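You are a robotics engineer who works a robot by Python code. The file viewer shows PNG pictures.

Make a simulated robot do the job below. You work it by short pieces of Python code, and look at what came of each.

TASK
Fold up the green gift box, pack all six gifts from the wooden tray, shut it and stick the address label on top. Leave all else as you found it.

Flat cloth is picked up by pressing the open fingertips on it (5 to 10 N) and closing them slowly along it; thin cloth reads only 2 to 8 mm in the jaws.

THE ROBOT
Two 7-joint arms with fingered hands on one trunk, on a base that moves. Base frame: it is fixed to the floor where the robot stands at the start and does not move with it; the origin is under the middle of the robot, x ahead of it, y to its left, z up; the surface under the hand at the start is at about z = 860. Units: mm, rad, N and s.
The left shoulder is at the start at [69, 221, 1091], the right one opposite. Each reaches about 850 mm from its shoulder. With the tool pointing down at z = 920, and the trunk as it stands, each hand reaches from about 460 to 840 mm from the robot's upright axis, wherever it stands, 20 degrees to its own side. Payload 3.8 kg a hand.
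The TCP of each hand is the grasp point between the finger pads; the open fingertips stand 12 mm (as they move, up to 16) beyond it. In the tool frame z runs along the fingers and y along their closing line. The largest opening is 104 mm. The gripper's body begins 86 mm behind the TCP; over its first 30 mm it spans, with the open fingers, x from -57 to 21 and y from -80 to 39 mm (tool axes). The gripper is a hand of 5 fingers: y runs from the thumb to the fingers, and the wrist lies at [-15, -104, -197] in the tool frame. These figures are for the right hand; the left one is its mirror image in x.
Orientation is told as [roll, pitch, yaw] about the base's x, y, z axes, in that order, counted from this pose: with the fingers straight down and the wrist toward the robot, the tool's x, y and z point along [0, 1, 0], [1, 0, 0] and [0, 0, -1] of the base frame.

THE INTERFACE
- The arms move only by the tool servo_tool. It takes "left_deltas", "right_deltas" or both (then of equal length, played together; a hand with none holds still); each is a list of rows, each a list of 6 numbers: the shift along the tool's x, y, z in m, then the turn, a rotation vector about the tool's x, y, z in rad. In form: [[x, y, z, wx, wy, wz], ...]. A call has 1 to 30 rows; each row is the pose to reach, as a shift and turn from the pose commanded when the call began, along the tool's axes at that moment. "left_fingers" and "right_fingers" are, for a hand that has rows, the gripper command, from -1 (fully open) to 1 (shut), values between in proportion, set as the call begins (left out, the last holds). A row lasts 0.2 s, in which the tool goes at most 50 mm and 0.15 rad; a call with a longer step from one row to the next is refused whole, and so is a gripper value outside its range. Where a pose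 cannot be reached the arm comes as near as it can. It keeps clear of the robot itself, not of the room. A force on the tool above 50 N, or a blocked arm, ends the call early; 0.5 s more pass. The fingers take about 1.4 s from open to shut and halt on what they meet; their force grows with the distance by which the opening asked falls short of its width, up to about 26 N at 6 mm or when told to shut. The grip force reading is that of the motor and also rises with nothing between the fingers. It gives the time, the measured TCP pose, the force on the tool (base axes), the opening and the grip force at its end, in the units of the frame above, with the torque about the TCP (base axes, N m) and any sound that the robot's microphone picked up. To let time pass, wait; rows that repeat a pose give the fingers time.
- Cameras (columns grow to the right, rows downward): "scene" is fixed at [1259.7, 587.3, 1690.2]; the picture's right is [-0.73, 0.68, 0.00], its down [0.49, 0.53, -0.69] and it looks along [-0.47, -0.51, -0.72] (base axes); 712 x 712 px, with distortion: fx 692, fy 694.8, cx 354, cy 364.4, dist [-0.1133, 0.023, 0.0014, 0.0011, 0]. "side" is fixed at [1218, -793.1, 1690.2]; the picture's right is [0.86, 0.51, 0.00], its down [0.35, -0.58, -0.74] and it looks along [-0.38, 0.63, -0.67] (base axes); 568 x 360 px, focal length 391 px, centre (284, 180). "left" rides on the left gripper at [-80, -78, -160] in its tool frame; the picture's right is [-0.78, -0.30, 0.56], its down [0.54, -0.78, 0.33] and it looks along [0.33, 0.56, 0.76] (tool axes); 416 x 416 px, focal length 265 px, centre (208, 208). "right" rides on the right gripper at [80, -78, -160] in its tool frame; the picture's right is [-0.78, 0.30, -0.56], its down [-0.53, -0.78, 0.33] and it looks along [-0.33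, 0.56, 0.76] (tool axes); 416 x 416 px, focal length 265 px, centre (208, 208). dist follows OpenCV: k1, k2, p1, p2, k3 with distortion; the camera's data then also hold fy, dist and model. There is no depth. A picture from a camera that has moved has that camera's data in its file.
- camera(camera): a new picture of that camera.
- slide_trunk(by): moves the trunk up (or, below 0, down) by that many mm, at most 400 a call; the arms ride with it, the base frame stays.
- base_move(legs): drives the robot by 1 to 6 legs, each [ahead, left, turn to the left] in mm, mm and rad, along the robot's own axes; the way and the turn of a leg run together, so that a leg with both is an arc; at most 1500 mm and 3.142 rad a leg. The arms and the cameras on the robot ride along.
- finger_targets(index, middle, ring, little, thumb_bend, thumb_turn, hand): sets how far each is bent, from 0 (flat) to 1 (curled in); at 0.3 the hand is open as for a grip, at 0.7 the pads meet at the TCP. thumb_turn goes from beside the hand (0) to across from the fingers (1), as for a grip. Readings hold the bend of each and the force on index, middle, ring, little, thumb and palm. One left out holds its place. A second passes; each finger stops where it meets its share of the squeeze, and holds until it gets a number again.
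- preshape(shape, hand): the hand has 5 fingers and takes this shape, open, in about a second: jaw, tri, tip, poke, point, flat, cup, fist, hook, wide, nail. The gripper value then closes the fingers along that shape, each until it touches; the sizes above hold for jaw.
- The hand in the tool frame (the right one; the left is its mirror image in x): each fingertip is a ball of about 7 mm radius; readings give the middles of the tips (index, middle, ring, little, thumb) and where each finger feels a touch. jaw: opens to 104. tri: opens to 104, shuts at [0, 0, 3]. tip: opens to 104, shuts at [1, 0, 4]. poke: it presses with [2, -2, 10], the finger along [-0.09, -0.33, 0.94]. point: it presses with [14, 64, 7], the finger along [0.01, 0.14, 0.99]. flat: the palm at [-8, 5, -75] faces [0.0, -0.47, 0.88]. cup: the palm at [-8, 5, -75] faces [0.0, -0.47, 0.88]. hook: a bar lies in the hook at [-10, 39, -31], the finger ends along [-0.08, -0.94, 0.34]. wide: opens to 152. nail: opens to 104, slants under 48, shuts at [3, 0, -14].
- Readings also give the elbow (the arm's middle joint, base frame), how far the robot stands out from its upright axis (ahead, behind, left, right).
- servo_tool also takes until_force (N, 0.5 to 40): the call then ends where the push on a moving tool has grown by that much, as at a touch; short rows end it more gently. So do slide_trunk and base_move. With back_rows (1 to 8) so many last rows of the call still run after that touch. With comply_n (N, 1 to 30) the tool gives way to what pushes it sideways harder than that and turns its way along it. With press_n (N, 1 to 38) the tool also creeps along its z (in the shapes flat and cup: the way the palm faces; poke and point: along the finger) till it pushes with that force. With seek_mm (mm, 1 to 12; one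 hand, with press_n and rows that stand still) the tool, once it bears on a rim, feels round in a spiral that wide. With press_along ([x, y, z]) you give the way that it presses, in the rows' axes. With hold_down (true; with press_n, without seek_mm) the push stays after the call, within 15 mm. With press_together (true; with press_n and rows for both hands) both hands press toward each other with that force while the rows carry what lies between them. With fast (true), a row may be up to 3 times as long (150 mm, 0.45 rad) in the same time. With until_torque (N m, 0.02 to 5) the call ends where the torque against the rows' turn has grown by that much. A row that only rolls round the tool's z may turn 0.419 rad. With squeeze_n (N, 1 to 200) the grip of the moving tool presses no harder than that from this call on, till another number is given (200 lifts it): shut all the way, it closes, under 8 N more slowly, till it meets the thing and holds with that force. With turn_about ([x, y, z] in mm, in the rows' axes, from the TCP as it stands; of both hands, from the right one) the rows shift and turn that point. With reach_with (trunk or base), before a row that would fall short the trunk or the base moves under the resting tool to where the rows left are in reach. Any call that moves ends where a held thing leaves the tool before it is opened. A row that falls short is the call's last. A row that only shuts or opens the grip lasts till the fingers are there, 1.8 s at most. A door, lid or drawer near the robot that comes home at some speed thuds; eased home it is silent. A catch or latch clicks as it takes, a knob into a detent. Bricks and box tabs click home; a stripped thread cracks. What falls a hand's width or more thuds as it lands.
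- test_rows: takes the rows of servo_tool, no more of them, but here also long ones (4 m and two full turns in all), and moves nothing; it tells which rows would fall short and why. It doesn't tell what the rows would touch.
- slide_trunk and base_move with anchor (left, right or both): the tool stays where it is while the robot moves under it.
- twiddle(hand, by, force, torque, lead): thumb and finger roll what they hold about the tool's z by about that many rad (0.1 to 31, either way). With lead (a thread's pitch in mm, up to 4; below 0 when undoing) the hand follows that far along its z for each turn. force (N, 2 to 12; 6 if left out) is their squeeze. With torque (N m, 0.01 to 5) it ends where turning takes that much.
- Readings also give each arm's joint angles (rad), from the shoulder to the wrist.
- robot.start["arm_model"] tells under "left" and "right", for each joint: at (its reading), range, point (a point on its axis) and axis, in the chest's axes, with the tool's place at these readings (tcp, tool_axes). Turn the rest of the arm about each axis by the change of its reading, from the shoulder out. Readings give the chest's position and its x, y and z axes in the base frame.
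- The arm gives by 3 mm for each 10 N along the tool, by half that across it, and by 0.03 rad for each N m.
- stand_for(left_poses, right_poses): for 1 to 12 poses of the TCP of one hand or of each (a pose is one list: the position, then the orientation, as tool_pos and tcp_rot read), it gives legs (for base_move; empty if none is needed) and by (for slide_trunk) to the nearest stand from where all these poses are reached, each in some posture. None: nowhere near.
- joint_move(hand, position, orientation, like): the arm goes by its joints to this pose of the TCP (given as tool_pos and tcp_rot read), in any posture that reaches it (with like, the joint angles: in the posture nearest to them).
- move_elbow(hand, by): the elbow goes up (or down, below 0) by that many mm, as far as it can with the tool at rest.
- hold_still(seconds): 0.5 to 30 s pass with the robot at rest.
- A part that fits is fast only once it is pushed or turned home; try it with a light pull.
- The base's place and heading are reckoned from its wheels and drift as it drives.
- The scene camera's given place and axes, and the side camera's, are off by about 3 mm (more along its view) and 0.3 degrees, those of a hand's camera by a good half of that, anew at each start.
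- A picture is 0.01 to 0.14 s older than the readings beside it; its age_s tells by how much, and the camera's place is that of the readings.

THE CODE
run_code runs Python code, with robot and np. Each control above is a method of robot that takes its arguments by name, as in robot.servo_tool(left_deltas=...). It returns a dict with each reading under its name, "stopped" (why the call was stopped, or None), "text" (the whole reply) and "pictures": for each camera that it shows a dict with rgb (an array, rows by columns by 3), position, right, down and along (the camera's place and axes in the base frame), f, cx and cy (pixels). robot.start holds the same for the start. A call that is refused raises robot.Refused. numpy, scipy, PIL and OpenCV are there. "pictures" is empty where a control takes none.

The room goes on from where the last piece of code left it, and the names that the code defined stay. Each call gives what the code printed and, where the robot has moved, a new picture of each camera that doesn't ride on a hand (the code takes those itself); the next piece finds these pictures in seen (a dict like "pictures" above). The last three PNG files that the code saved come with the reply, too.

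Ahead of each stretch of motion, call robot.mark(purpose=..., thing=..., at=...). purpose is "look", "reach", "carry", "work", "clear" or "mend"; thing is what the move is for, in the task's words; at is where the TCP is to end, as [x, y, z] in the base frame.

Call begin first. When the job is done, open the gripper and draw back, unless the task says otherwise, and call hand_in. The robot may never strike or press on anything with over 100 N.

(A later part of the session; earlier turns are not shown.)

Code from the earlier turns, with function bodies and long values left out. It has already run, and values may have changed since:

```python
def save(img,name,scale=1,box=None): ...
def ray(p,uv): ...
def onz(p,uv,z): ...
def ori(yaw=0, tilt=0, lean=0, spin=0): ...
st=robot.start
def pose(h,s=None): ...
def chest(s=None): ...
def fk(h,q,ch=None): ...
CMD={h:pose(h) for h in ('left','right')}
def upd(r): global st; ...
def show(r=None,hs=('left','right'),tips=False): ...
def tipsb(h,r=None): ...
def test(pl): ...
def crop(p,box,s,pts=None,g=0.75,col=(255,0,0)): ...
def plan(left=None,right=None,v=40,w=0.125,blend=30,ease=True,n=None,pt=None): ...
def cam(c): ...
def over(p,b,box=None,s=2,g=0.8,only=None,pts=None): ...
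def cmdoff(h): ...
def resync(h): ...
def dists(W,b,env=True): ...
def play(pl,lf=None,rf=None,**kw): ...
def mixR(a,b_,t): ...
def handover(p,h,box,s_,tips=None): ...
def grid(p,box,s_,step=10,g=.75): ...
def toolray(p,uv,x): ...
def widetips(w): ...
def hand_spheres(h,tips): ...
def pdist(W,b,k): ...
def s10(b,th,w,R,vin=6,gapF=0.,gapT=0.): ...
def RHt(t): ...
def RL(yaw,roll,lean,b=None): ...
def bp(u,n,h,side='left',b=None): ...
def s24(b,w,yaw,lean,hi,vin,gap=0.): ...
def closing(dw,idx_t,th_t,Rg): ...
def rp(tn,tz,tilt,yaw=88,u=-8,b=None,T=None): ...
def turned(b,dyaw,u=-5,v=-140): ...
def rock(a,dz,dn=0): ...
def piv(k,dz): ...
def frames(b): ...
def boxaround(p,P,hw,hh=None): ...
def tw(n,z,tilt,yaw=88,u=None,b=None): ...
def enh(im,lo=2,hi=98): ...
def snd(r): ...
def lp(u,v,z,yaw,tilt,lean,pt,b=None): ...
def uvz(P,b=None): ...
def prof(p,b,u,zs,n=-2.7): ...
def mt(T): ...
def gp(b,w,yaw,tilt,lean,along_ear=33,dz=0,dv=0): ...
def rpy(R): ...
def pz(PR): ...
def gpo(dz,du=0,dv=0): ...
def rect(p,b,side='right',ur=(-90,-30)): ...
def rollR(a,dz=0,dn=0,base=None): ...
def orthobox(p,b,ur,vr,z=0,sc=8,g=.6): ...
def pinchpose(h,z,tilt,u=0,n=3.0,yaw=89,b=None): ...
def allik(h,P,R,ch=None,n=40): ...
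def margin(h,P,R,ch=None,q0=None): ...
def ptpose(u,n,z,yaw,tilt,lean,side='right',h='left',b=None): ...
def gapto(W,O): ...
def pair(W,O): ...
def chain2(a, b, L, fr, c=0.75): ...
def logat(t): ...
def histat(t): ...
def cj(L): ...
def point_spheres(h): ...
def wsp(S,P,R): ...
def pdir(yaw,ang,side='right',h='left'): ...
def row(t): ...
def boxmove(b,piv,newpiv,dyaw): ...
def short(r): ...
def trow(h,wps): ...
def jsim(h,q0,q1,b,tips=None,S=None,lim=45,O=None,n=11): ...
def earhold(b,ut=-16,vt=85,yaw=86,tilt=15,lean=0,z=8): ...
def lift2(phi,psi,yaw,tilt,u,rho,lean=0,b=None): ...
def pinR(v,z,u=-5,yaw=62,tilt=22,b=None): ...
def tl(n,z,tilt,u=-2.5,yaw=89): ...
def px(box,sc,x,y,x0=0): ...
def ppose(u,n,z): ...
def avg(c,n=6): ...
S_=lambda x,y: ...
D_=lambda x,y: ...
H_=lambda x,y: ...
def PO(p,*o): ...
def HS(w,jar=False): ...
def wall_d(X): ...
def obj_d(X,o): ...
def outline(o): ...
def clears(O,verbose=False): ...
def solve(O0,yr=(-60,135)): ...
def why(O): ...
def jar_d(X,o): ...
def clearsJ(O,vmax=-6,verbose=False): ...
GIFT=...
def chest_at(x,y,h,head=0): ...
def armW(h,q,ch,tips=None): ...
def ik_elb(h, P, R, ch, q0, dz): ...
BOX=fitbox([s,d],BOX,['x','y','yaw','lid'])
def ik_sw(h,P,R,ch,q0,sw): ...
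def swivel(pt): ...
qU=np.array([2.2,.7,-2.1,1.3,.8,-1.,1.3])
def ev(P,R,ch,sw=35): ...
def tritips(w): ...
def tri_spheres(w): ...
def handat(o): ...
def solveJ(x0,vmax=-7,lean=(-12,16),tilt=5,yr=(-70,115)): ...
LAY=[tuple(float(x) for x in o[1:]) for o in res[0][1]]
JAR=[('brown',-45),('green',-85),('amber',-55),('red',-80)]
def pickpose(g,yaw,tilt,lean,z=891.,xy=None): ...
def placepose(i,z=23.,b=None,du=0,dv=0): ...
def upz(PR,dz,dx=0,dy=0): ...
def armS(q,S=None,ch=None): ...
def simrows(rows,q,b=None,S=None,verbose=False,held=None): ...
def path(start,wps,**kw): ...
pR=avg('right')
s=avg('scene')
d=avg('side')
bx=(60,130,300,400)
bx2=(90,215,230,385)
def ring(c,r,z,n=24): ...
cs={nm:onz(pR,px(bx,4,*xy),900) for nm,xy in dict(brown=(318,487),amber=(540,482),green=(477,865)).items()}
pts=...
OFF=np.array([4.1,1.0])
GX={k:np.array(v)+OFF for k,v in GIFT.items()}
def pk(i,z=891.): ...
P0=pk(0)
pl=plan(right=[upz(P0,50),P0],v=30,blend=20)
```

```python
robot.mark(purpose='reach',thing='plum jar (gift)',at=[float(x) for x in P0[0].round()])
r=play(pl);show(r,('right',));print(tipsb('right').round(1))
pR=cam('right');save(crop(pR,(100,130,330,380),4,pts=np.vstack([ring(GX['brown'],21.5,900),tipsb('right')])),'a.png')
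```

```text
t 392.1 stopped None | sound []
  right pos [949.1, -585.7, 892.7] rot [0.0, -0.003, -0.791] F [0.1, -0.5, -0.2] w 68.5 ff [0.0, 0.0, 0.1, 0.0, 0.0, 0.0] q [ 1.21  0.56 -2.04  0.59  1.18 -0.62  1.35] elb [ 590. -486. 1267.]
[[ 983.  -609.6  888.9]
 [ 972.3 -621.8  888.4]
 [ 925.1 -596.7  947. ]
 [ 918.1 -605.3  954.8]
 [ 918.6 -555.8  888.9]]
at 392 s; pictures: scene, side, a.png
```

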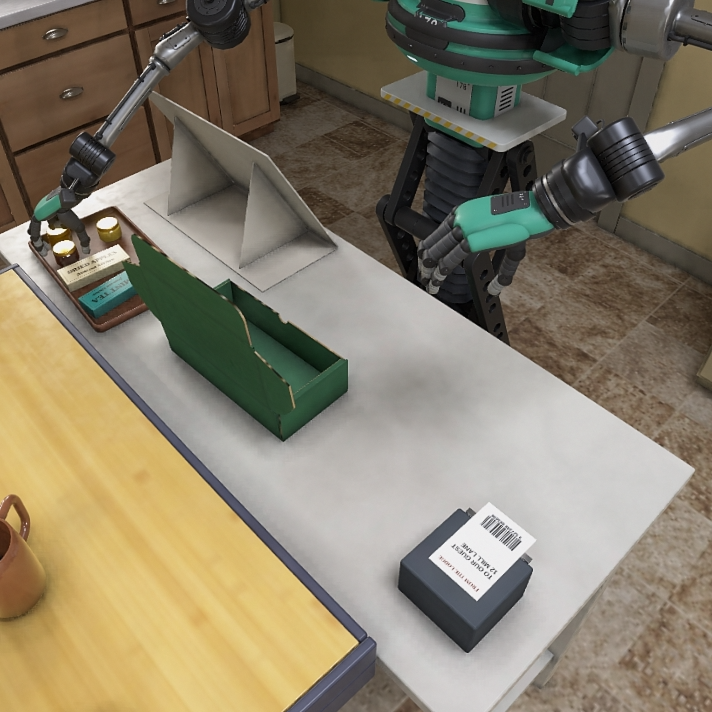

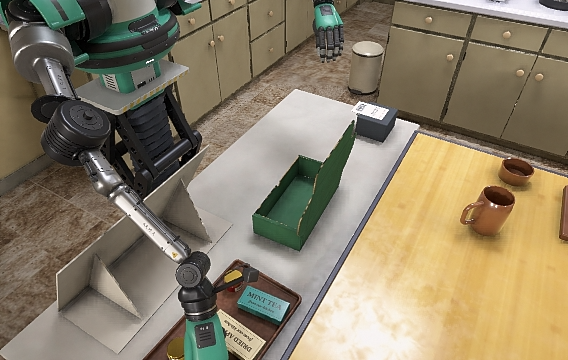

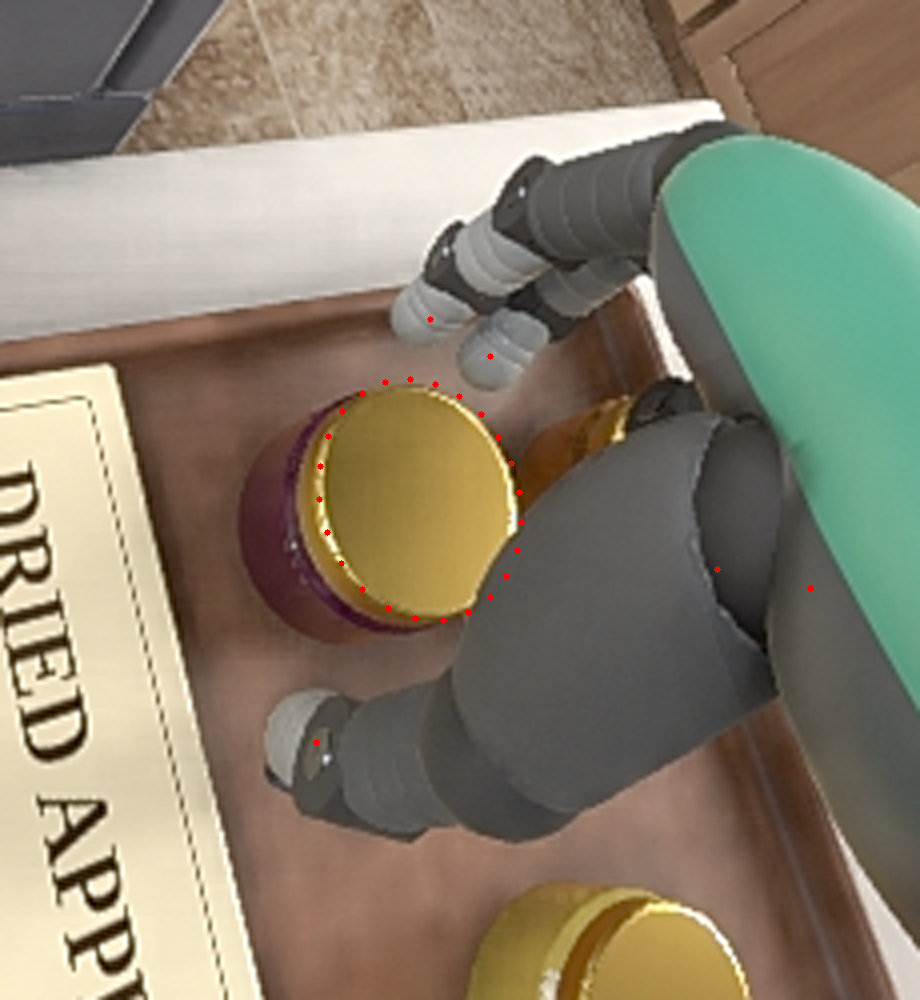

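```python
def grip(h,val,**kw):
    r=upd(robot.servo_tool(**{h+'_deltas':[[0,0,0,0,0,0]],h+'_fingers':val},**kw));return r
r=grip('right',1,squeeze_n=12);show(r,('right',));print(tipsb('right').round(1));print(r['text'][:1500])
pR=cam('right');save(crop(pR,(100,130,330,380),4,pts=np.vstack([ring(GX['brown'],21.5,900),tipsb('right')])),'a.png')
```

```text
t 393.8 stopped None | sound []
  right pos [949.3, -585.9, 893.2] rot [0.0, -0.004, -0.791] F [-0.3, 0.7, 1.2] w 40.7 ff [1.8, 2.6, 0.0, 0.0, 5.2, 0.0] q [ 1.21  0.56 -2.04  0.59  1.17 -0.62  1.36] elb [ 590. -486. 1267.]
[[ 972.9 -598.2  889.2]
 [ 960.  -610.8  890.3]
 [ 926.5 -598.1  948.9]
 [ 918.3 -605.3  956. ]
 [ 929.1 -565.4  890.1]]
t: 393.8
left_tool_pos: [745.9, 216.4, 1180.0]
left_tcp_rot: [0.004, -0.173, -0.881]
left_ft_force: [1.0, 0.9, -0.2]
left_mean force: [-0.03, 0.04, -0.01]
left_ft_torque: [0.02, 0.0, 0.0]
left_grip_width: 56.6
left_grip_force: 0.0
left_shape: jaw
left_bend: [0.48, 0.48, 0.48, 0.48, 0.5, 1.0]
left_finger forces: [0.0, 0.0, 0.0, 0.0, 0.1, 0.0]
left_fingertips: [[-5.7, 36.2, 3.8], [10.9, 35.6, 4.4], [28.2, 36.2, -0.4], [43.0, 38.0, -12.1], [1.5, -37.4, 2.6]]
left_joint angles: [1.079, 1.702, -1.169, 1.934, -0.934, 0.857, 2.241]
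left_elbow: [344.5, 383.5, 1392.6]
right_tool_pos: [949.3, -585.9, 893.2]
right_tcp_rot: [0.0, -0.004, -0.791]
right_ft_force: [-0.3, 0.7, 1.2]
right_mean force: [0.01, -0.18, -0.01]
right_ft_torque: [0.03, 0.04, 0.01]
right_grip_width: 40.7
right_grip_force: 10.5
right_shape: tri
right_bend: [0.56, 0.56, 0.96, 0.97, 0.53, 1.0]
right_finger forces: [1.8, 2.6, 0.0, 0.0, 5.2, 0.0]
right_fingertips: [[8.1, 25.3, 4.1], [-9.9, 25.2, 3.0], [-24.8, -7.1, -55.7], [-35.7, -7.7, -62.8], [0.0, -28.8, 3.0]]
right_touch: [[6.4, 21.1, 5.6], [-6.9, 21.3, 5.9], -, -, [0.1, -23.8, 4.9]]
right_joint angles: [1.211, 0.56, -2.037, 0.588, 1.171, -0.618, 1.356]
right_elbow: [590.1, -485.8, 1267.0]
right joints allow a turn about the tool's z of: [0.175, -0.349]
trunk travel left (down, up): [-442.0, 15.0]
robot x, y, heading: [341.3, -136.3, -0.0]
stands out: [658.0, 353.0, 574.0, 513.0]
chest position: [311.1, -133.0, 1374.9]
chest axes: [[1.0, 0.001, -0.0009], [-0.001, 1.0,
at 394 s; pictures: scene, side, a.png
```

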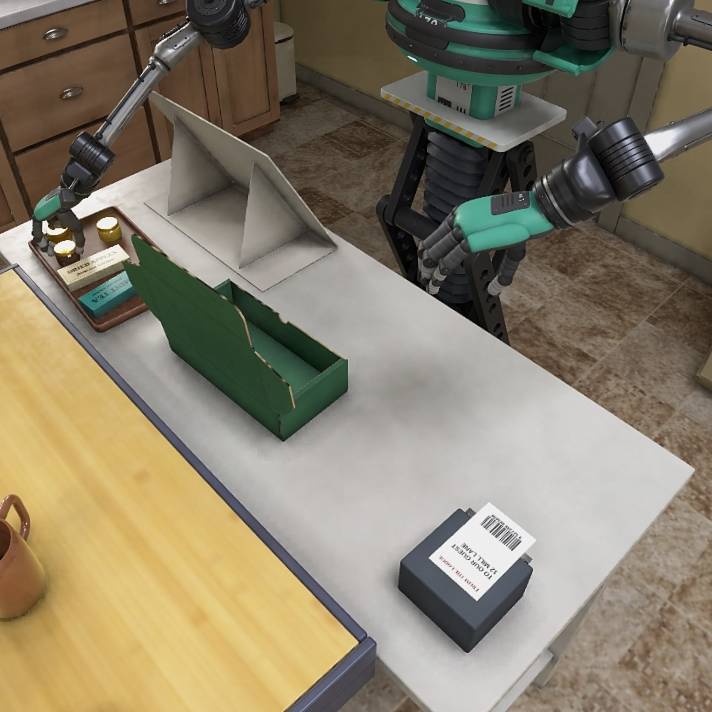

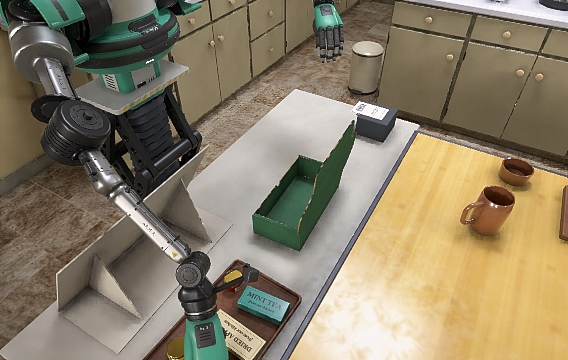

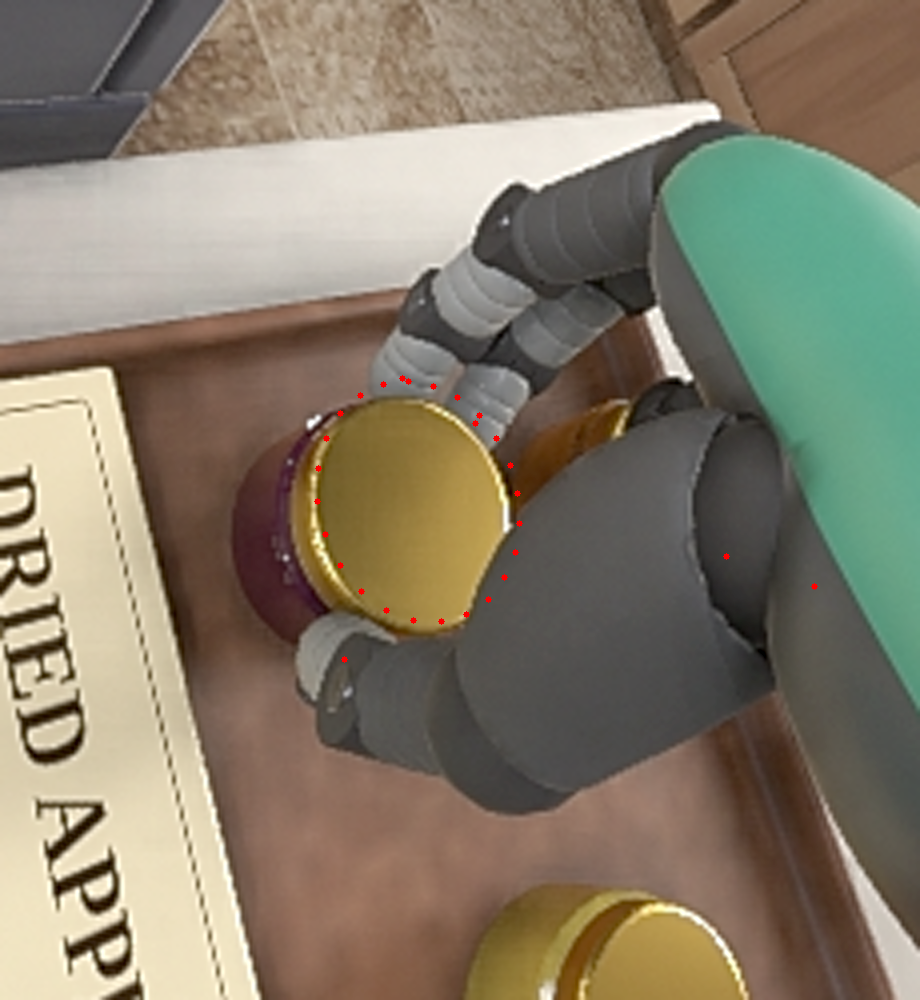

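```python
JS=np.array([[16*np.cos(a),16*np.sin(a),z,8,7] for a in np.linspace(0,2*np.pi,10,endpoint=False) for z in (2,18)])
H0=upz(placepose(0),100)
S41=tri_spheres(41)
pl=plan(right=[upz(P0,60),(np.array([900,-480,985.]),ori(-48)),(np.array([835,-290,995.]),ori(-52)),(np.array([838,-190,995.]),ori(-55)),H0],v=45,blend=50)
q_=simrows(pl['right'],np.array(st['right_joint angles']),S=S41,held=JS,verbose=True)
r=test(pl)
```

```text
[ 950. -586.  915.] easel 57 lid 172 walls 260 lim 0.51 sw 31 [ 1.28  0.63 -2.05  0.71  1.14 -0.66  1.39]
    [ 944. -573.  947.] easel 80 lid 173 walls 268 lim 0.49 sw 28 [ 1.39  0.72 -2.07  0.94  1.05 -0.76  1.49]
    [ 928. -539.  968.] easel 90 lid 154 walls 255 lim 0.48 sw 26 [ 1.47  0.79 -2.08  1.17  0.95 -0.89  1.64]
    [ 910. -500.  978.] easel 92 lid 132 walls 232 lim 0.48 sw 23 [ 1.51  0.81 -2.09  1.34  0.9  -1.01  1.77]
    [ 894. -460.  985.] easel 86 lid 116 walls 194 lim 0.48 sw 22 [ 1.53  0.79 -2.08  1.46  0.87 -1.11  1.88]
    [ 879. -419.  988.] easel 80 lid 98 walls 156 lim 0.49 sw 20 [ 1.53  0.75 -2.07  1.54  0.86 -1.21  1.98]
    [ 865. -378.  990.] easel 75 lid 79 walls 120 lim 0.51 sw 18 [ 1.53  0.68 -2.06  1.59  0.87 -1.3   2.07]
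    [ 851. -336.  993.] easel 70 lid 74 walls 83 lim 0.53 sw 17 [ 1.52  0.61 -2.04  1.62  0.88 -1.38  2.15]
    [ 840. -294.  994.] easel 66 lid 75 walls 49 lim 0.55 sw 15 [ 1.5   0.51 -2.01  1.62  0.91 -1.46  2.22]
    [ 836. -250.  995.] easel 71 lid 69 walls 32 lim 0.49 sw 14 [ 1.47  0.39 -1.98  1.56  0.94 -1.52  2.27]
    [ 840. -207.  995.] easel 92 lid 63 walls 32 lim 0.45 sw 12 [ 1.44  0.26 -1.94  1.43  0.97 -1.56  2.29]
    [ 853. -165.  993.] easel 103 lid 48 walls 52 lim 0.44 sw 10 [ 1.41  0.1  -1.92  1.25  1.   -1.57  2.26]
    [ 867. -138.  991.] easel 109 lid 32 walls 52 lim 0.38 sw 10 [ 1.38 -0.02 -1.91  1.06  1.01 -1.55  2.2 ]
    [ 873. -126.  990.] easel 111 lid 25 walls 46 lim 0.32 sw 10 [ 1.37 -0.08 -1.9   0.97  1.01 -1.54  2.17]
{'easel': 57.0, 'lid': 25.0, 'walls': 32.0, 'lim': 0.32, 'err': 0.0, 'reach': 602.0} end sw 10 [ 1.37 -0.08 -1.9   0.97  1.01 -1.54  2.17]
14 rows: every row is in reach
right fingertips at the last pose, as now bent (base frame): [[895.0, -142.0, 984.0], [881.0, -152.0, 985.0], [849.0, -134.0, 1044.0], [840.0, -139.0, 1051.0], [858.0, -102.0, 985.0]]
at 394 s; pictures: scene, side
```

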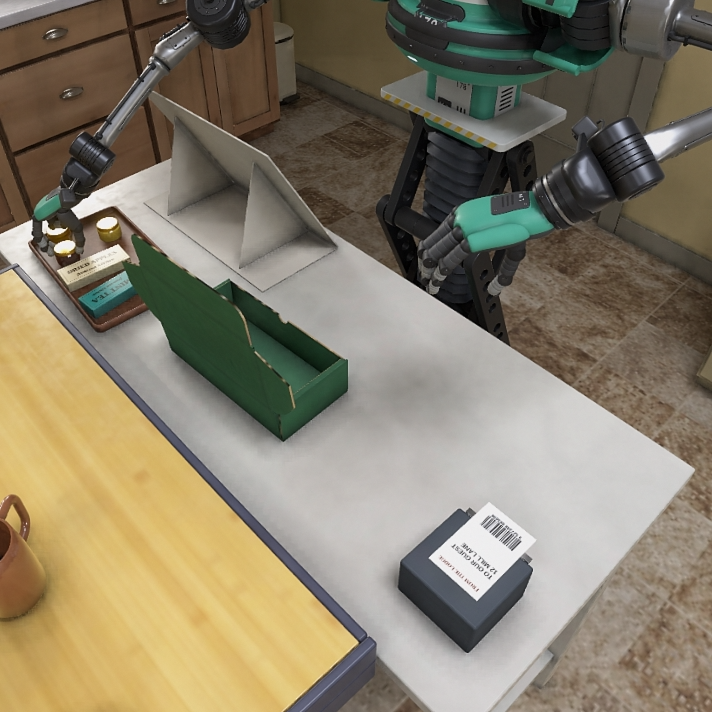

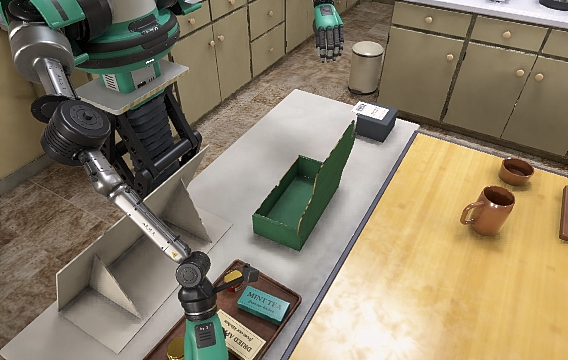

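```python
print(S41[S41[:,0]>50].round())
assert (S41[:,0]>50).any()
robot.mark(purpose='carry',thing='plum jar (gift)',at=[float(x) for x in placepose(0)[0].round()])
r=play(pl);show(r,('right',))
pR=avg('right',3);save(over(pR,BOX,s=2.4),'a.png')
```

```text
[[  80.  -78. -160.   20.    7.]
 [  80.  -82. -164.   20.    7.]
 [  80.  -85. -169.   20.    7.]
 [  80.  -88. -174.   20.    7.]
 [  80.  -92. -178.   20.    7.]
 [  54.  -87. -171.    9.    7.]
 [  58.  -87. -171.    9.    7.]
 [  62.  -87. -172.    9.    7.]
 [  67.  -87. -172.    9.    7.]
 [  71.  -88. -172.    9.    7.]
 [  76.  -88. -172.    9.    7.]
 [  80.  -88. -172.    9.    7.]]
t 397.2 stopped None | sound []
  right pos [873.0, -126.0, 988.6] rot [-0.001, 0.001, -0.974] F [0.6, 0.5, -0.7] w 36.4 ff [5.0, 5.3, 0.0, 0.1, 10.6, 0.0] q [ 1.34 -0.07 -1.86  0.97  0.97 -1.56  2.16] elb [ 631. -306. 1300.]
at 397 s; pictures: scene, side, a.png
```

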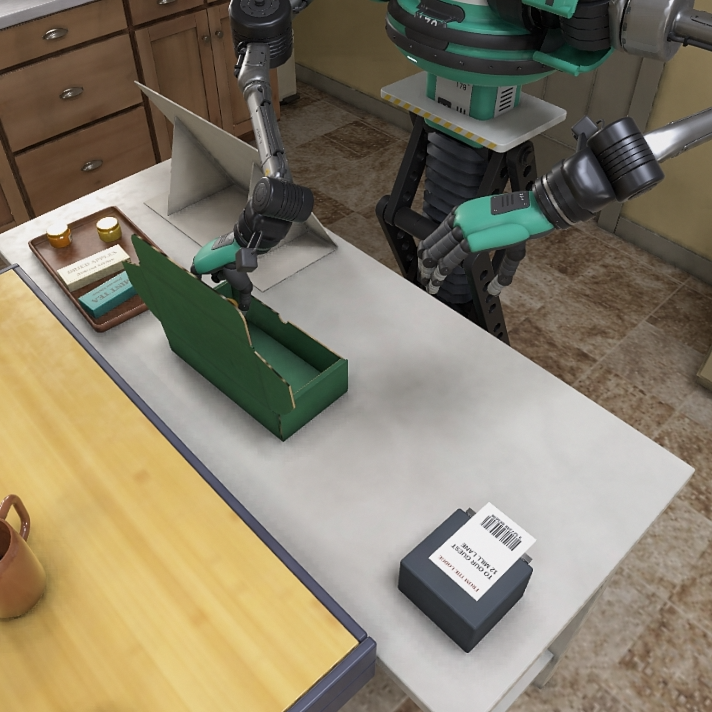

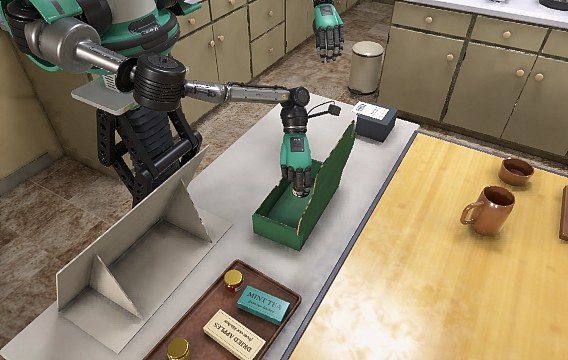

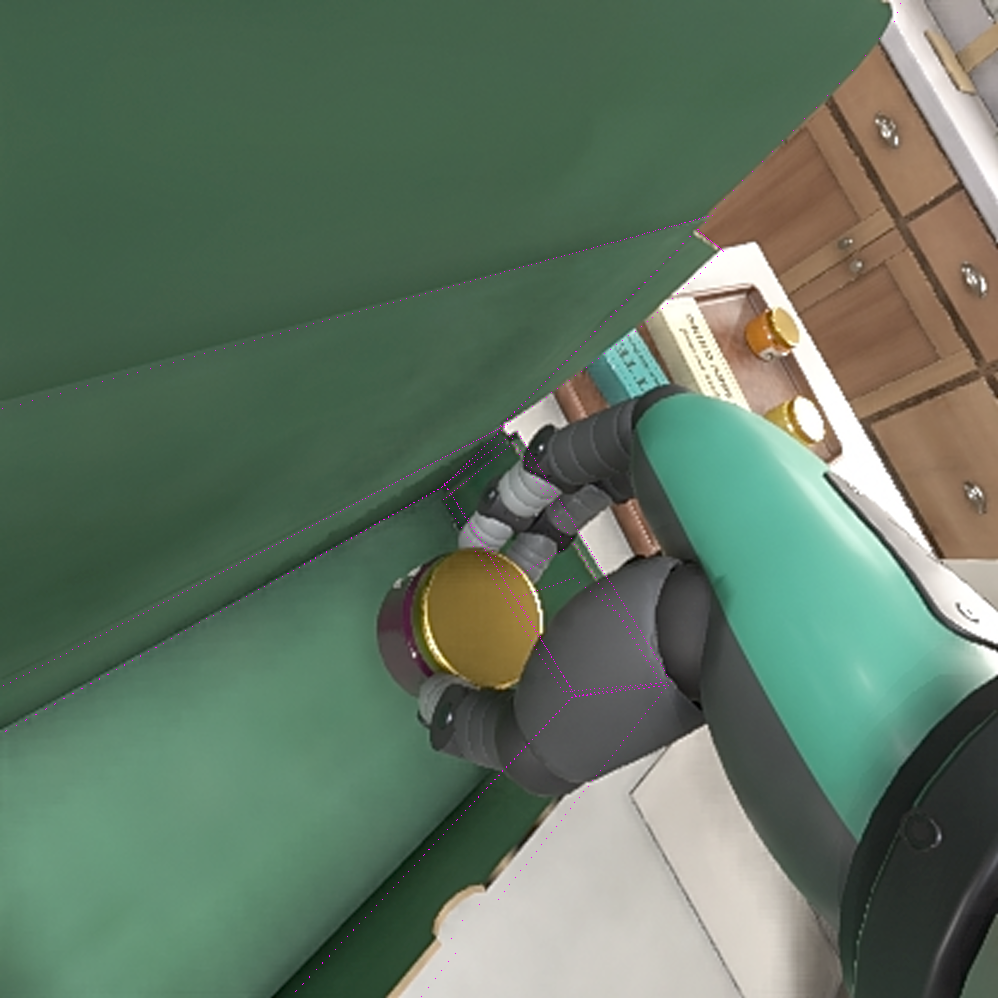

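```python
print(st['right_fingertips'],st['right_touch'])
P,R=pose('right')
def ringt(c,r,z,P,R,n=24): return np.array([P+R@np.array([c[0]+r*np.cos(a),c[1]+r*np.sin(a),z]) for a in np.linspace(0,2*np.pi,n,endpoint=False)])
save(over(pR,BOX,(140,165,280,305),7,g=.6,pts=np.vstack([ringt((-.5,-1.5),21.5,-7,P,R),ringt((-.5,-1.5),22,24,P,R)])),'a.png')
save(over(pR,BOX,(0,220,250,416),4,g=.6),'b.png')
```

```text
[[9.3, 25.0, 4.3], [-9.1, 25.6, 4.5], [-25.8, -5.0, -66.0], [-36.9, -6.3, -69.9], [1.1, -27.6, 3.3]] [[6.7, 21.5, 4.7], [-6.6, 20.9, 5.0], None, None, [0.2, -21.8, 4.9]]
at 397 s; pictures: a.png, b.png
```

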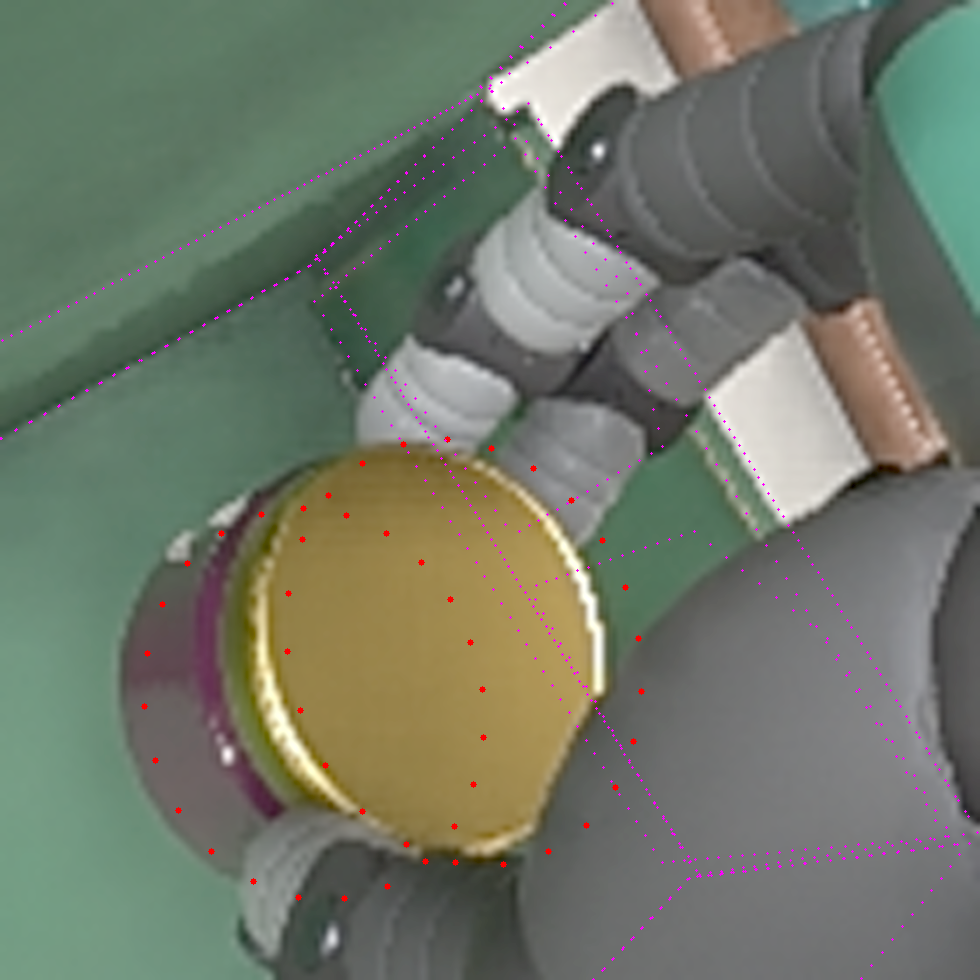

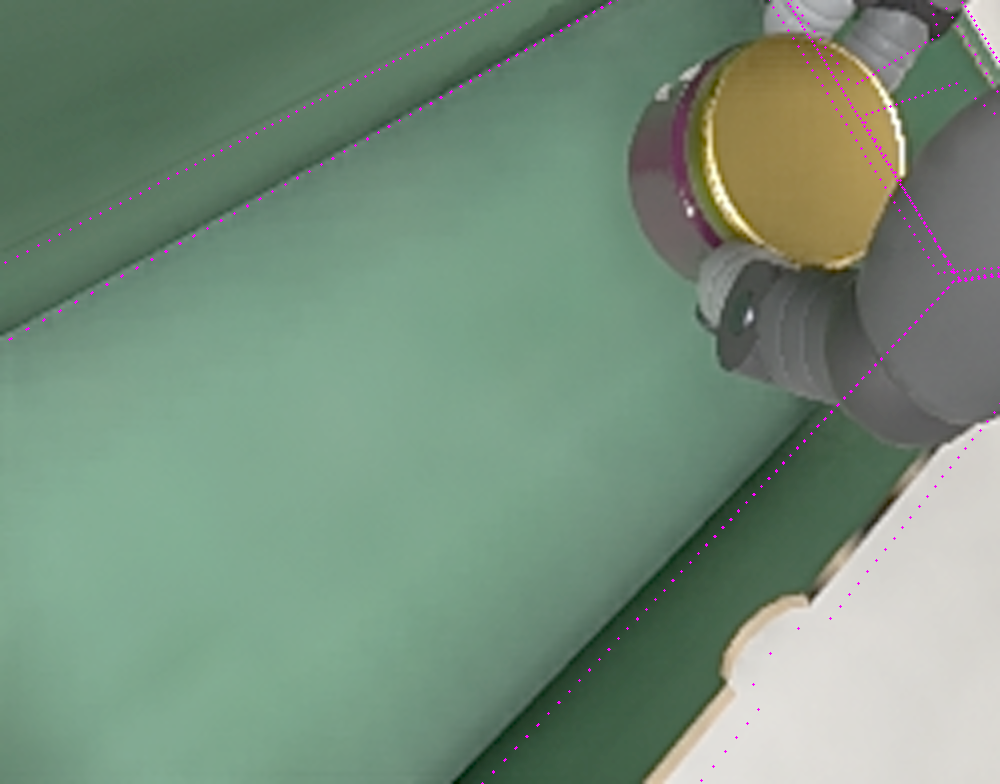

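```python
bb=(0,220,250,416)
for nm,pts,z in [('front floor',[(455,783),(815,408)],863),('back floor',[(0,333),(600,3)],863),('front rim in',[(645,783),(718,690),(810,592),(920,447)],936),('front rim out',[(667,783),(735,693),(940,450)],936),('back crease',[(0,250),(490,0)],935)]:
    print(nm,[uvz(onz(pR,px(bb,4,*p_),z))[0].tolist() for p_ in pts])
bb=(140,165,280,305)
for nm,pts,z in [('right floor',[(312,295),(358,385)],863),('right rim in',[(690,432),(755,535)],936),('right rim out',[(708,400),(785,522)],936)]:
    print(nm,[uvz(onz(pR,px(bb,7,*p_),z))[0].tolist() for p_ in pts])
# jar in hand
from scipy.optimize import least_squares
edge=[(420,445),(490,460),(560,520),(598,600),(603,680),(470,855),(520,843),(330,795),(275,720),(252,620),(275,520),(340,460)]
def f_(x):
    o=[]
    for e in edge:
        O,D=ray(pR,px(bb,7,*e));O=R.T@(O-P);D=R.T@D;X=O+D*(x[2]-O[2])/D[2];o.append(np.hypot(X[0]-x[0],X[1]-x[1])-21.5)
    return o
rr=least_squares(f_,[0,0,-6]);print(rr.x.round(1),np.round(rr.fun,1))
```

```text
front floor [[-64.9, 52.6, 0.0], [-65.1, -69.1, 0.0]]
back floor [[71.5, 76.9, 0.0], [70.8, -79.4, 0.0]]
front rim in [[-61.1, 35.0, 73.0], [-60.5, 16.1, 73.0], [-62.2, -9.3, 73.0], [-60.4, -49.5, 73.0]]
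front rim out [[-64.4, 32.0, 73.0], [-63.5, 13.7, 73.0], [-64.7, -53.7, 73.0]]
back crease [[77.6, 71.4, 72.0], [77.6, -18.7, 72.0]]
right floor [[64.3, -133.7, 0.0], [45.1, -131.8, 0.0]]
right rim in [[11.7, -129.6, 73.0], [-7.9, -129.9, 73.0]]
right rim out [[13.9, -136.8, 73.0], [-9.6, -137.2, 73.0]]
[ 0.6 -0.4 -1.8] [-0.6  0.1  0.4  0.2 -0.5  0.   0.4 -0.6 -0.1  0.3  0.5 -0.2]
at 397 s; pictures: none, as the robot has not moved
```

```python
BOXF=dict(BOX)  # box in the fixed cameras' frame
BOX.update(x=853.2,y=-95.3,f=92.5,b=86)
Pp=placepose(0,z=23)
print(Pp[0])
pl=plan(right=[upz(Pp,8)],v=30)
q_=simrows(pl['right']+[Pp],np.array(st['right_joint angles']),S=tri_spheres(50))
r=play(pl);show(r,('right',))
pl=plan(right=[upz(Pp,-6)],n=4,ease=False)
r=play(pl,until_force=2.5);show(r,('right',));print(cmdoff('right'),CMD['right'][0])
```

```text
[ 875.92 -125.86  889.8 ]
{'easel': 65.0, 'lid': 13.0, 'walls': 13.0, 'lim': 0.09, 'err': 0.0, 'reach': 619.0} end sw 6 [ 1.1  -0.31 -1.94  0.42  0.91 -1.3   2.04]
t 398.6 stopped None | sound []
  right pos [877.2, -125.6, 896.1] rot [-0.001, 0.001, -0.972] F [-0.3, 0.1, -1.1] w 36.3 ff [5.0, 5.4, 0.0, 0.0, 10.8, 0.1] q [ 1.06 -0.27 -1.7   0.48  0.67 -1.37  2.02] elb [ 586. -251. 1232.]
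t 399.8 stopped stopped in row 3 (right hand): the force on the tool changed by as much as was asked; the commanded pose now lies on the row's line, as far along as the tool got | sound []
  right pos [879.1, -126.0, 892.2] rot [0.001, -0.001, -0.974] F [0.2, -0.6, 0.4] w 36.1 ff [5.3, 5.8, 0.1, 0.0, 10.9, 0.0] q [ 1.05 -0.28 -1.7   0.44  0.67 -1.35  2.01] elb [ 586. -243. 1235.]
[-1.86  0.33 -0.01] [ 879.1 -126.   892.2]
at 400 s; pictures: scene, side
```

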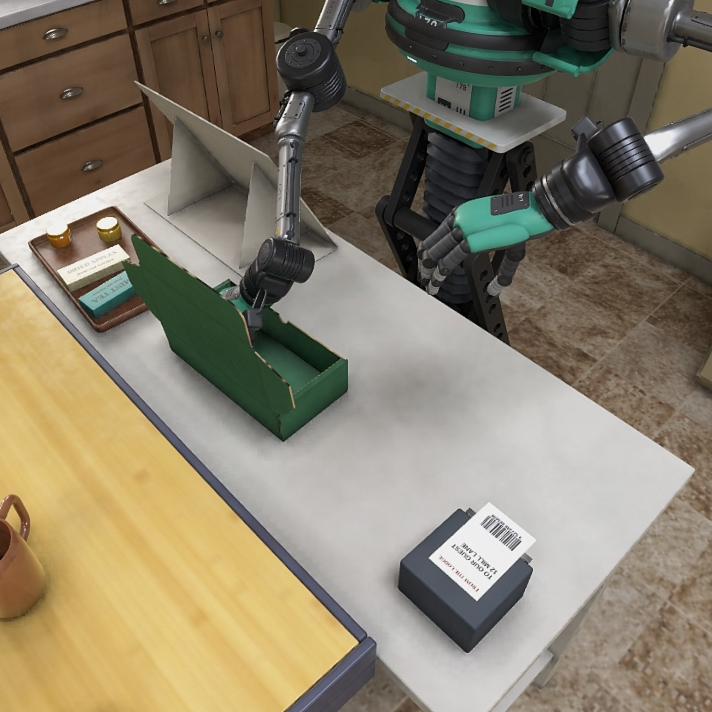

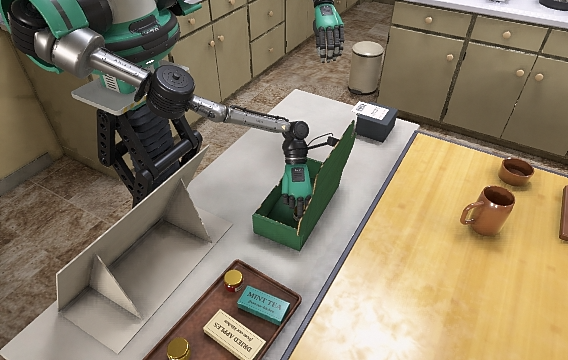

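```python
print(resync('right'))
pR=cam('right');save(over(pR,BOX,s=2.2,g=.6),'a.png')
P1=pk(1);print(P1[0])
cur=CMD['right']
H1=upz(P1,70,-10,5)
wp=[upz(cur,95,-4),(np.array([845,-200,992.]),ori(-58)),(np.array([835,-290,990.]),ori(-62,0,-3)),(np.array([838,-480,975.]),ori(-78,2,-9)),H1]
pl=plan(right=wp,v=45,blend=50)
q_=simrows(pl['right'],np.array(st['right_joint angles']),S=tri_spheres(56),verbose=True)
q_=simrows(path(H1,[upz(P1,30),P1]),q_,verbose=True)
```

```text
[-1.9  0.3 -0. ]
[ 848.93 -595.38  894.71]
    [ 876. -126.  912.] easel 57 lid 13 walls 14 lim 0.20 sw -8 [ 1.09 -0.2  -1.69  0.62  0.68 -1.44  2.05]
    [ 874. -127.  950.] easel 68 lid 18 walls 26 lim 0.30 sw -8 [ 1.15 -0.1  -1.66  0.83  0.7  -1.55  2.08]
    [ 864. -149.  985.] easel 79 lid 33 walls 54 lim 0.34 sw -7 [ 1.2   0.05 -1.64  1.1   0.72 -1.67  2.12]
    [ 851. -191.  991.] easel 75 lid 48 walls 42 lim 0.29 sw -7 [ 1.21  0.21 -1.63  1.3   0.73 -1.72  2.16]
    [ 841. -235.  991.] easel 73 lid 54 walls 50 lim 0.28 sw -6 [ 1.21  0.34 -1.63  1.42  0.74 -1.73  2.17]
    [ 837. -279.  990.] easel 70 lid 53 walls 43 lim 0.27 sw -4 [ 1.21  0.45 -1.63  1.48  0.75 -1.73  2.16]
    [ 836. -324.  987.] easel 71 lid 48 walls 64 lim 0.28 sw -3 [ 1.21  0.54 -1.63  1.5   0.76 -1.73  2.14]
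    [ 836. -368.  984.] easel 72 lid 54 walls 98 lim 0.29 sw -1 [ 1.21  0.62 -1.63  1.48  0.78 -1.71  2.12]
    [ 837. -413.  980.] easel 72 lid 75 walls 134 lim 0.31 sw 0 [ 1.2   0.68 -1.63  1.45  0.79 -1.7   2.09]
    [ 838. -457.  977.] easel 71 lid 95 walls 173 lim 0.33 sw 2 [ 1.2   0.73 -1.63  1.39  0.81 -1.67  2.05]
    [ 838. -502.  973.] easel 70 lid 122 walls 215 lim 0.37 sw 3 [ 1.2   0.76 -1.63  1.31  0.82 -1.64  2.  ]
    [ 839. -546.  969.] easel 69 lid 154 walls 253 lim 0.41 sw 5 [ 1.2   0.79 -1.63  1.22  0.83 -1.6   1.95]
    [ 839. -577.  966.] easel 68 lid 181 walls 271 lim 0.44 sw 7 [ 1.19  0.79 -1.63  1.13  0.84 -1.57  1.9 ]
    [ 839. -590.  965.] easel 68 lid 193 walls 279 lim 0.45 sw 7 [ 1.19  0.79 -1.63  1.09  0.84 -1.55  1.87]
{'easel': 58.0, 'lid': 14.0, 'walls': 15.0, 'lim': 0.2, 'err': 0.0, 'reach': 609.0} end sw 8 [ 1.19  0.79 -1.63  1.09  0.84 -1.55  1.87]
    [ 846. -594.  930.] easel 47 lid 186 walls 260 lim 0.55 sw 8 [ 1.14  0.69 -1.63  0.91  0.84 -1.46  1.85]
    [ 849. -595.  895.] easel 26 lid 178 walls 240 lim 0.64 sw 9 [ 1.08  0.58 -1.64  0.71  0.84 -1.36  1.82]
{'easel': 26.0, 'lid': 179.0, 'walls': 241.0, 'lim': 0.55, 'err': 0.0, 'reach': 602.0} end sw 10 [ 1.08  0.58 -1.64  0.71  0.84 -1.36  1.82]
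at 400 s; pictures: scene, side, a.png
```

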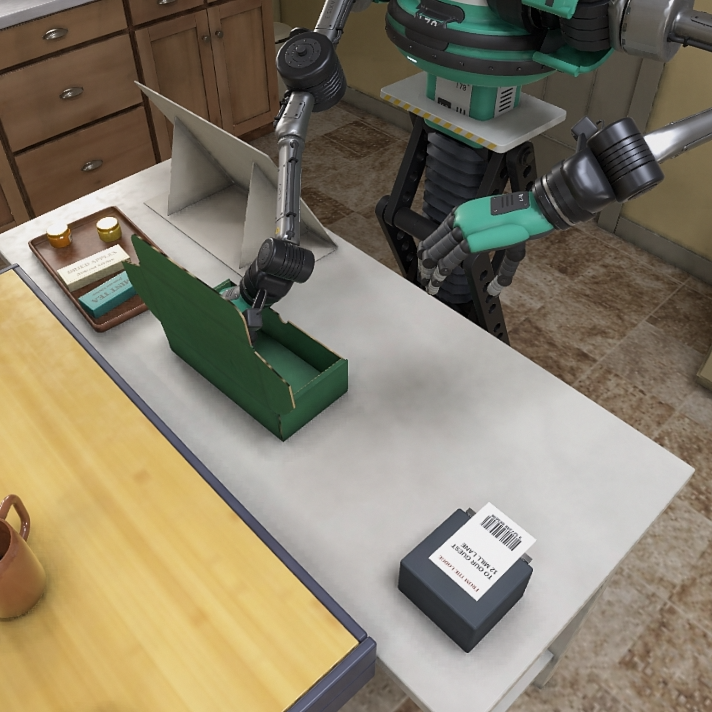

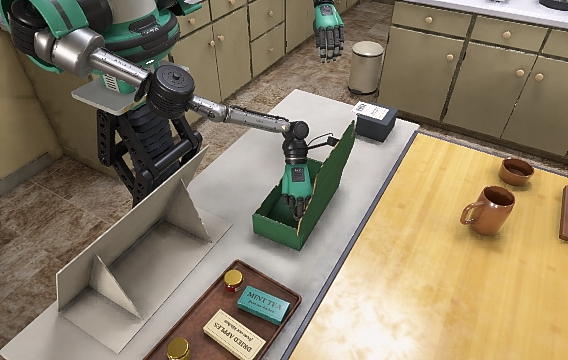

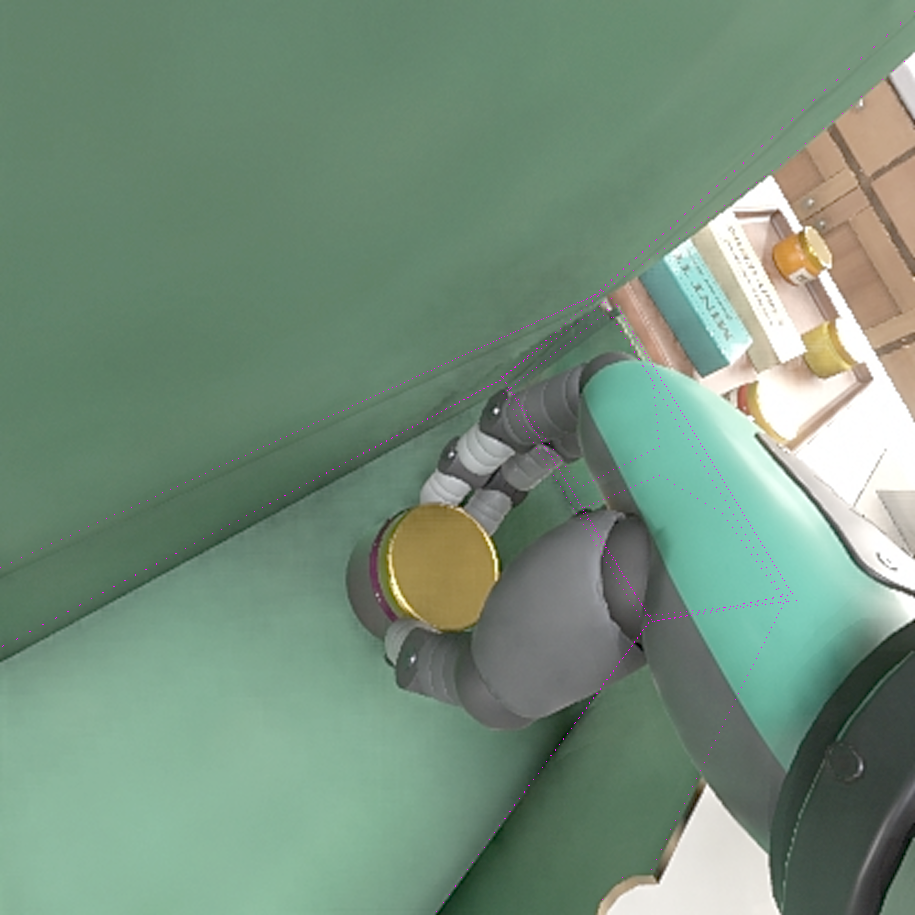

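```python
def jsimR(q0,q1,S=None,n=13,b=None,held=None):
    b=b or BOX
    for t in np.linspace(0,1,n):
        q=np.array(q0)*(1-t)+np.array(q1)*t;W,pt=armS(q,S);P,R,_=fk('right',q)
        if held is not None:W=np.vstack([W,wsp(held,P,R)])
        D=dists(W,b)
        print('  ',P.round(),np.degrees(rpy(R)).round(),'easel %d lid %d walls %d table %d sw %d'%(D['easel'].min(),min(D[k].min() for k in('lid','tuck','wl','wr')),min(D[k].min() for k in('front','back','sl','sr','il','ir','or','ol')),D['table'].min(),swivel(pt)))
E0=(np.array([845,-165,1000.]),ori(-58))
pl=plan(right=[upz(cur,80,-4),E0],v=45,blend=30)
q0=simrows(pl['right'],np.array(st['right_joint angles']),S=tri_spheres(56),verbose=True)
H1=upz(P1,85,-5,5)
q1,e=ik_sw('right',*H1,chest(),qU,38);print(q1.round(2),e)
jsimR(q0,q1,tri_spheres(56))
q_=simrows(path(H1,[upz(P1,30),P1]),q1,verbose=True)
```

```text
[ 875. -126.  936.] easel 63 lid 17 walls 20 lim 0.26 sw -8 [ 1.13 -0.14 -1.68  0.76  0.69 -1.51  2.07]
    [ 866. -136.  976.] easel 77 lid 29 walls 48 lim 0.36 sw -8 [ 1.19 -0.01 -1.64  1.01  0.71 -1.64  2.11]
    [ 845. -165. 1000.] easel 82 lid 54 walls 58 lim 0.26 sw -8 [ 1.22  0.15 -1.62  1.27  0.73 -1.75  2.18]
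{'easel': 63.0, 'lid': 17.0, 'walls': 21.0, 'lim': 0.26, 'err': 0.0, 'reach': 598.0} end sw -8 [ 1.22  0.15 -1.62  1.27  0.73 -1.75  2.18]
[ 1.58  0.68 -2.33  1.1   1.31 -1.34  1.98] 5.814994313625562e-06
   [ 845. -165. 1000.] [ -0.  -0. -58.] easel 82 lid 54 walls 58 table 128 sw -8
   [ 853. -197.  991.] [ -2.  -1. -59.] easel 80 lid 40 walls 43 table 120 sw -3
   [ 860. -231.  984.] [ -4.  -2. -60.] easel 81 lid 28 walls 44 table 112 sw 0
   [ 866. -266.  979.] [ -5.  -2. -62.] easel 83 lid 17 walls 29 table 106 sw 4
   [ 870. -301.  974.] [ -7.  -3. -63.] easel 87 lid 8 walls 40 table 101 sw 8
   [ 873. -338.  971.] [ -8.  -3. -65.] easel 90 lid 1 walls 67 table 98 sw 13
   [ 874. -374.  970.] [ -9.  -4. -68.] easel 94 lid 11 walls 97 table 96 sw 17
   [ 874. -411.  970.] [-10.  -4. -70.] easel 97 lid 44 walls 129 table 96 sw 21
   [ 872. -448.  970.] [-11.  -4. -73.] easel 100 lid 65 walls 164 table 96 sw 24
   [ 868. -485.  972.] [-12.  -4. -75.] easel 103 lid 94 walls 199 table 98 sw 28
   [ 862. -521.  974.] [-12.  -4. -78.] easel 105 lid 125 walls 231 table 100 sw 31
   [ 854. -556.  977.] [-12.  -4. -81.] easel 107 lid 161 walls 262 table 103 sw 34
   [ 844. -590.  980.] [-12.  -3. -84.] easel 107 lid 199 walls 290 table 106 sw 37
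    [ 846. -593.  951.] easel 89 lid 191 walls 272 lim 0.25 sw 39 [ 1.5   0.63 -2.32  0.99  1.32 -1.29  1.97]
    [ 848. -595.  923.] easel 70 lid 186 walls 256 lim 0.26 sw 41 [ 1.41  0.57 -2.31  0.86  1.34 -1.24  1.95]
    [ 849. -595.  895.] easel 48 lid 178 walls 240 lim 0.28 sw 42 [ 1.31  0.5  -2.29  0.71  1.36 -1.2   1.91]
{'easel': 49.0, 'lid': 179.0, 'walls': 241.0, 'lim': 0.25, 'err': 0.0, 'reach': 602.0} end sw 43 [ 1.31  0.5  -2.29  0.71  1.36 -1.2   1.91]
at 400 s; pictures: none, as the robot has not moved
```

```python
E0=(np.array([826,-275,995.]),ori(-64,0,-3))
wpb=[upz(cur,85,-4),(np.array([838,-185,995.]),ori(-58)),E0]
pl=plan(right=wpb,v=45,blend=40)
q0=simrows(pl['right'],np.array(st['right_joint angles']),S=tri_spheres(56),verbose=True)
jsimR(q0,q1,tri_spheres(68))
```

```text
[ 876. -126.  912.] easel 57 lid 13 walls 14 lim 0.20 sw -8 [ 1.09 -0.2  -1.69  0.62  0.68 -1.44  2.05]
    [ 874. -127.  950.] easel 68 lid 19 walls 26 lim 0.30 sw -8 [ 1.15 -0.1  -1.67  0.83  0.7  -1.55  2.08]
    [ 860. -149.  983.] easel 77 lid 37 walls 53 lim 0.33 sw -8 [ 1.2   0.06 -1.64  1.12  0.72 -1.68  2.14]
    [ 841. -188.  993.] easel 75 lid 56 walls 44 lim 0.26 sw -7 [ 1.21  0.21 -1.63  1.33  0.73 -1.74  2.19]
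    [ 832. -231.  995.] easel 73 lid 60 walls 52 lim 0.23 sw -6 [ 1.21  0.34 -1.63  1.44  0.75 -1.77  2.21]
    [ 828. -262.  995.] easel 73 lid 60 walls 47 lim 0.23 sw -6 [ 1.21  0.42 -1.62  1.49  0.76 -1.78  2.21]
    [ 826. -275.  995.] easel 70 lid 60 walls 48 lim 0.22 sw -5 [ 1.21  0.45 -1.62  1.51  0.77 -1.78  2.21]
{'easel': 58.0, 'lid': 14.0, 'walls': 15.0, 'lim': 0.2, 'err': 0.0, 'reach': 609.0} end sw -6 [ 1.21  0.45 -1.62  1.51  0.77 -1.78  2.21]
   [ 826. -275.  995.] [ -3.  -0. -64.] easel 70 lid 60 walls 47 table 123 sw -5
   [ 829. -297.  986.] [ -5.  -0. -65.] easel 69 lid 51 walls 43 table 114 sw -1
   [ 831. -320.  978.] [ -7.  -1. -66.] easel 71 lid 43 walls 50 table 106 sw 1
   [ 834. -344.  972.] [ -9.  -1. -67.] easel 74 lid 36 walls 66 table 100 sw 5
   [ 836. -369.  967.] [-10.  -1. -68.] easel 76 lid 36 walls 88 table 95 sw 9
   [ 838. -395.  964.] [-11.  -2. -70.] easel 78 lid 46 walls 112 table 91 sw 13
   [ 840. -422.  962.] [-12.  -2. -71.] easel 81 lid 53 walls 137 table 89 sw 17
   [ 842. -449.  961.] [-13.  -2. -73.] easel 85 lid 65 walls 164 table 88 sw 20
   [ 843. -477.  962.] [-13.  -2. -75.] easel 89 lid 85 walls 190 table 89 sw 24
   [ 844. -505.  965.] [-13.  -3. -77.] easel 93 lid 109 walls 213 table 91 sw 28
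   [ 844. -533.  968.] [-13.  -3. -80.] easel 98 lid 136 walls 239 table 95 sw 31
   [ 844. -562.  973.] [-13.  -3. -82.] easel 102 lid 167 walls 265 table 100 sw 34
   [ 844. -590.  980.] [-12.  -3. -84.] easel 107 lid 199 walls 290 table 106 sw 37
at 400 s; pictures: none, as the robot has not moved
```

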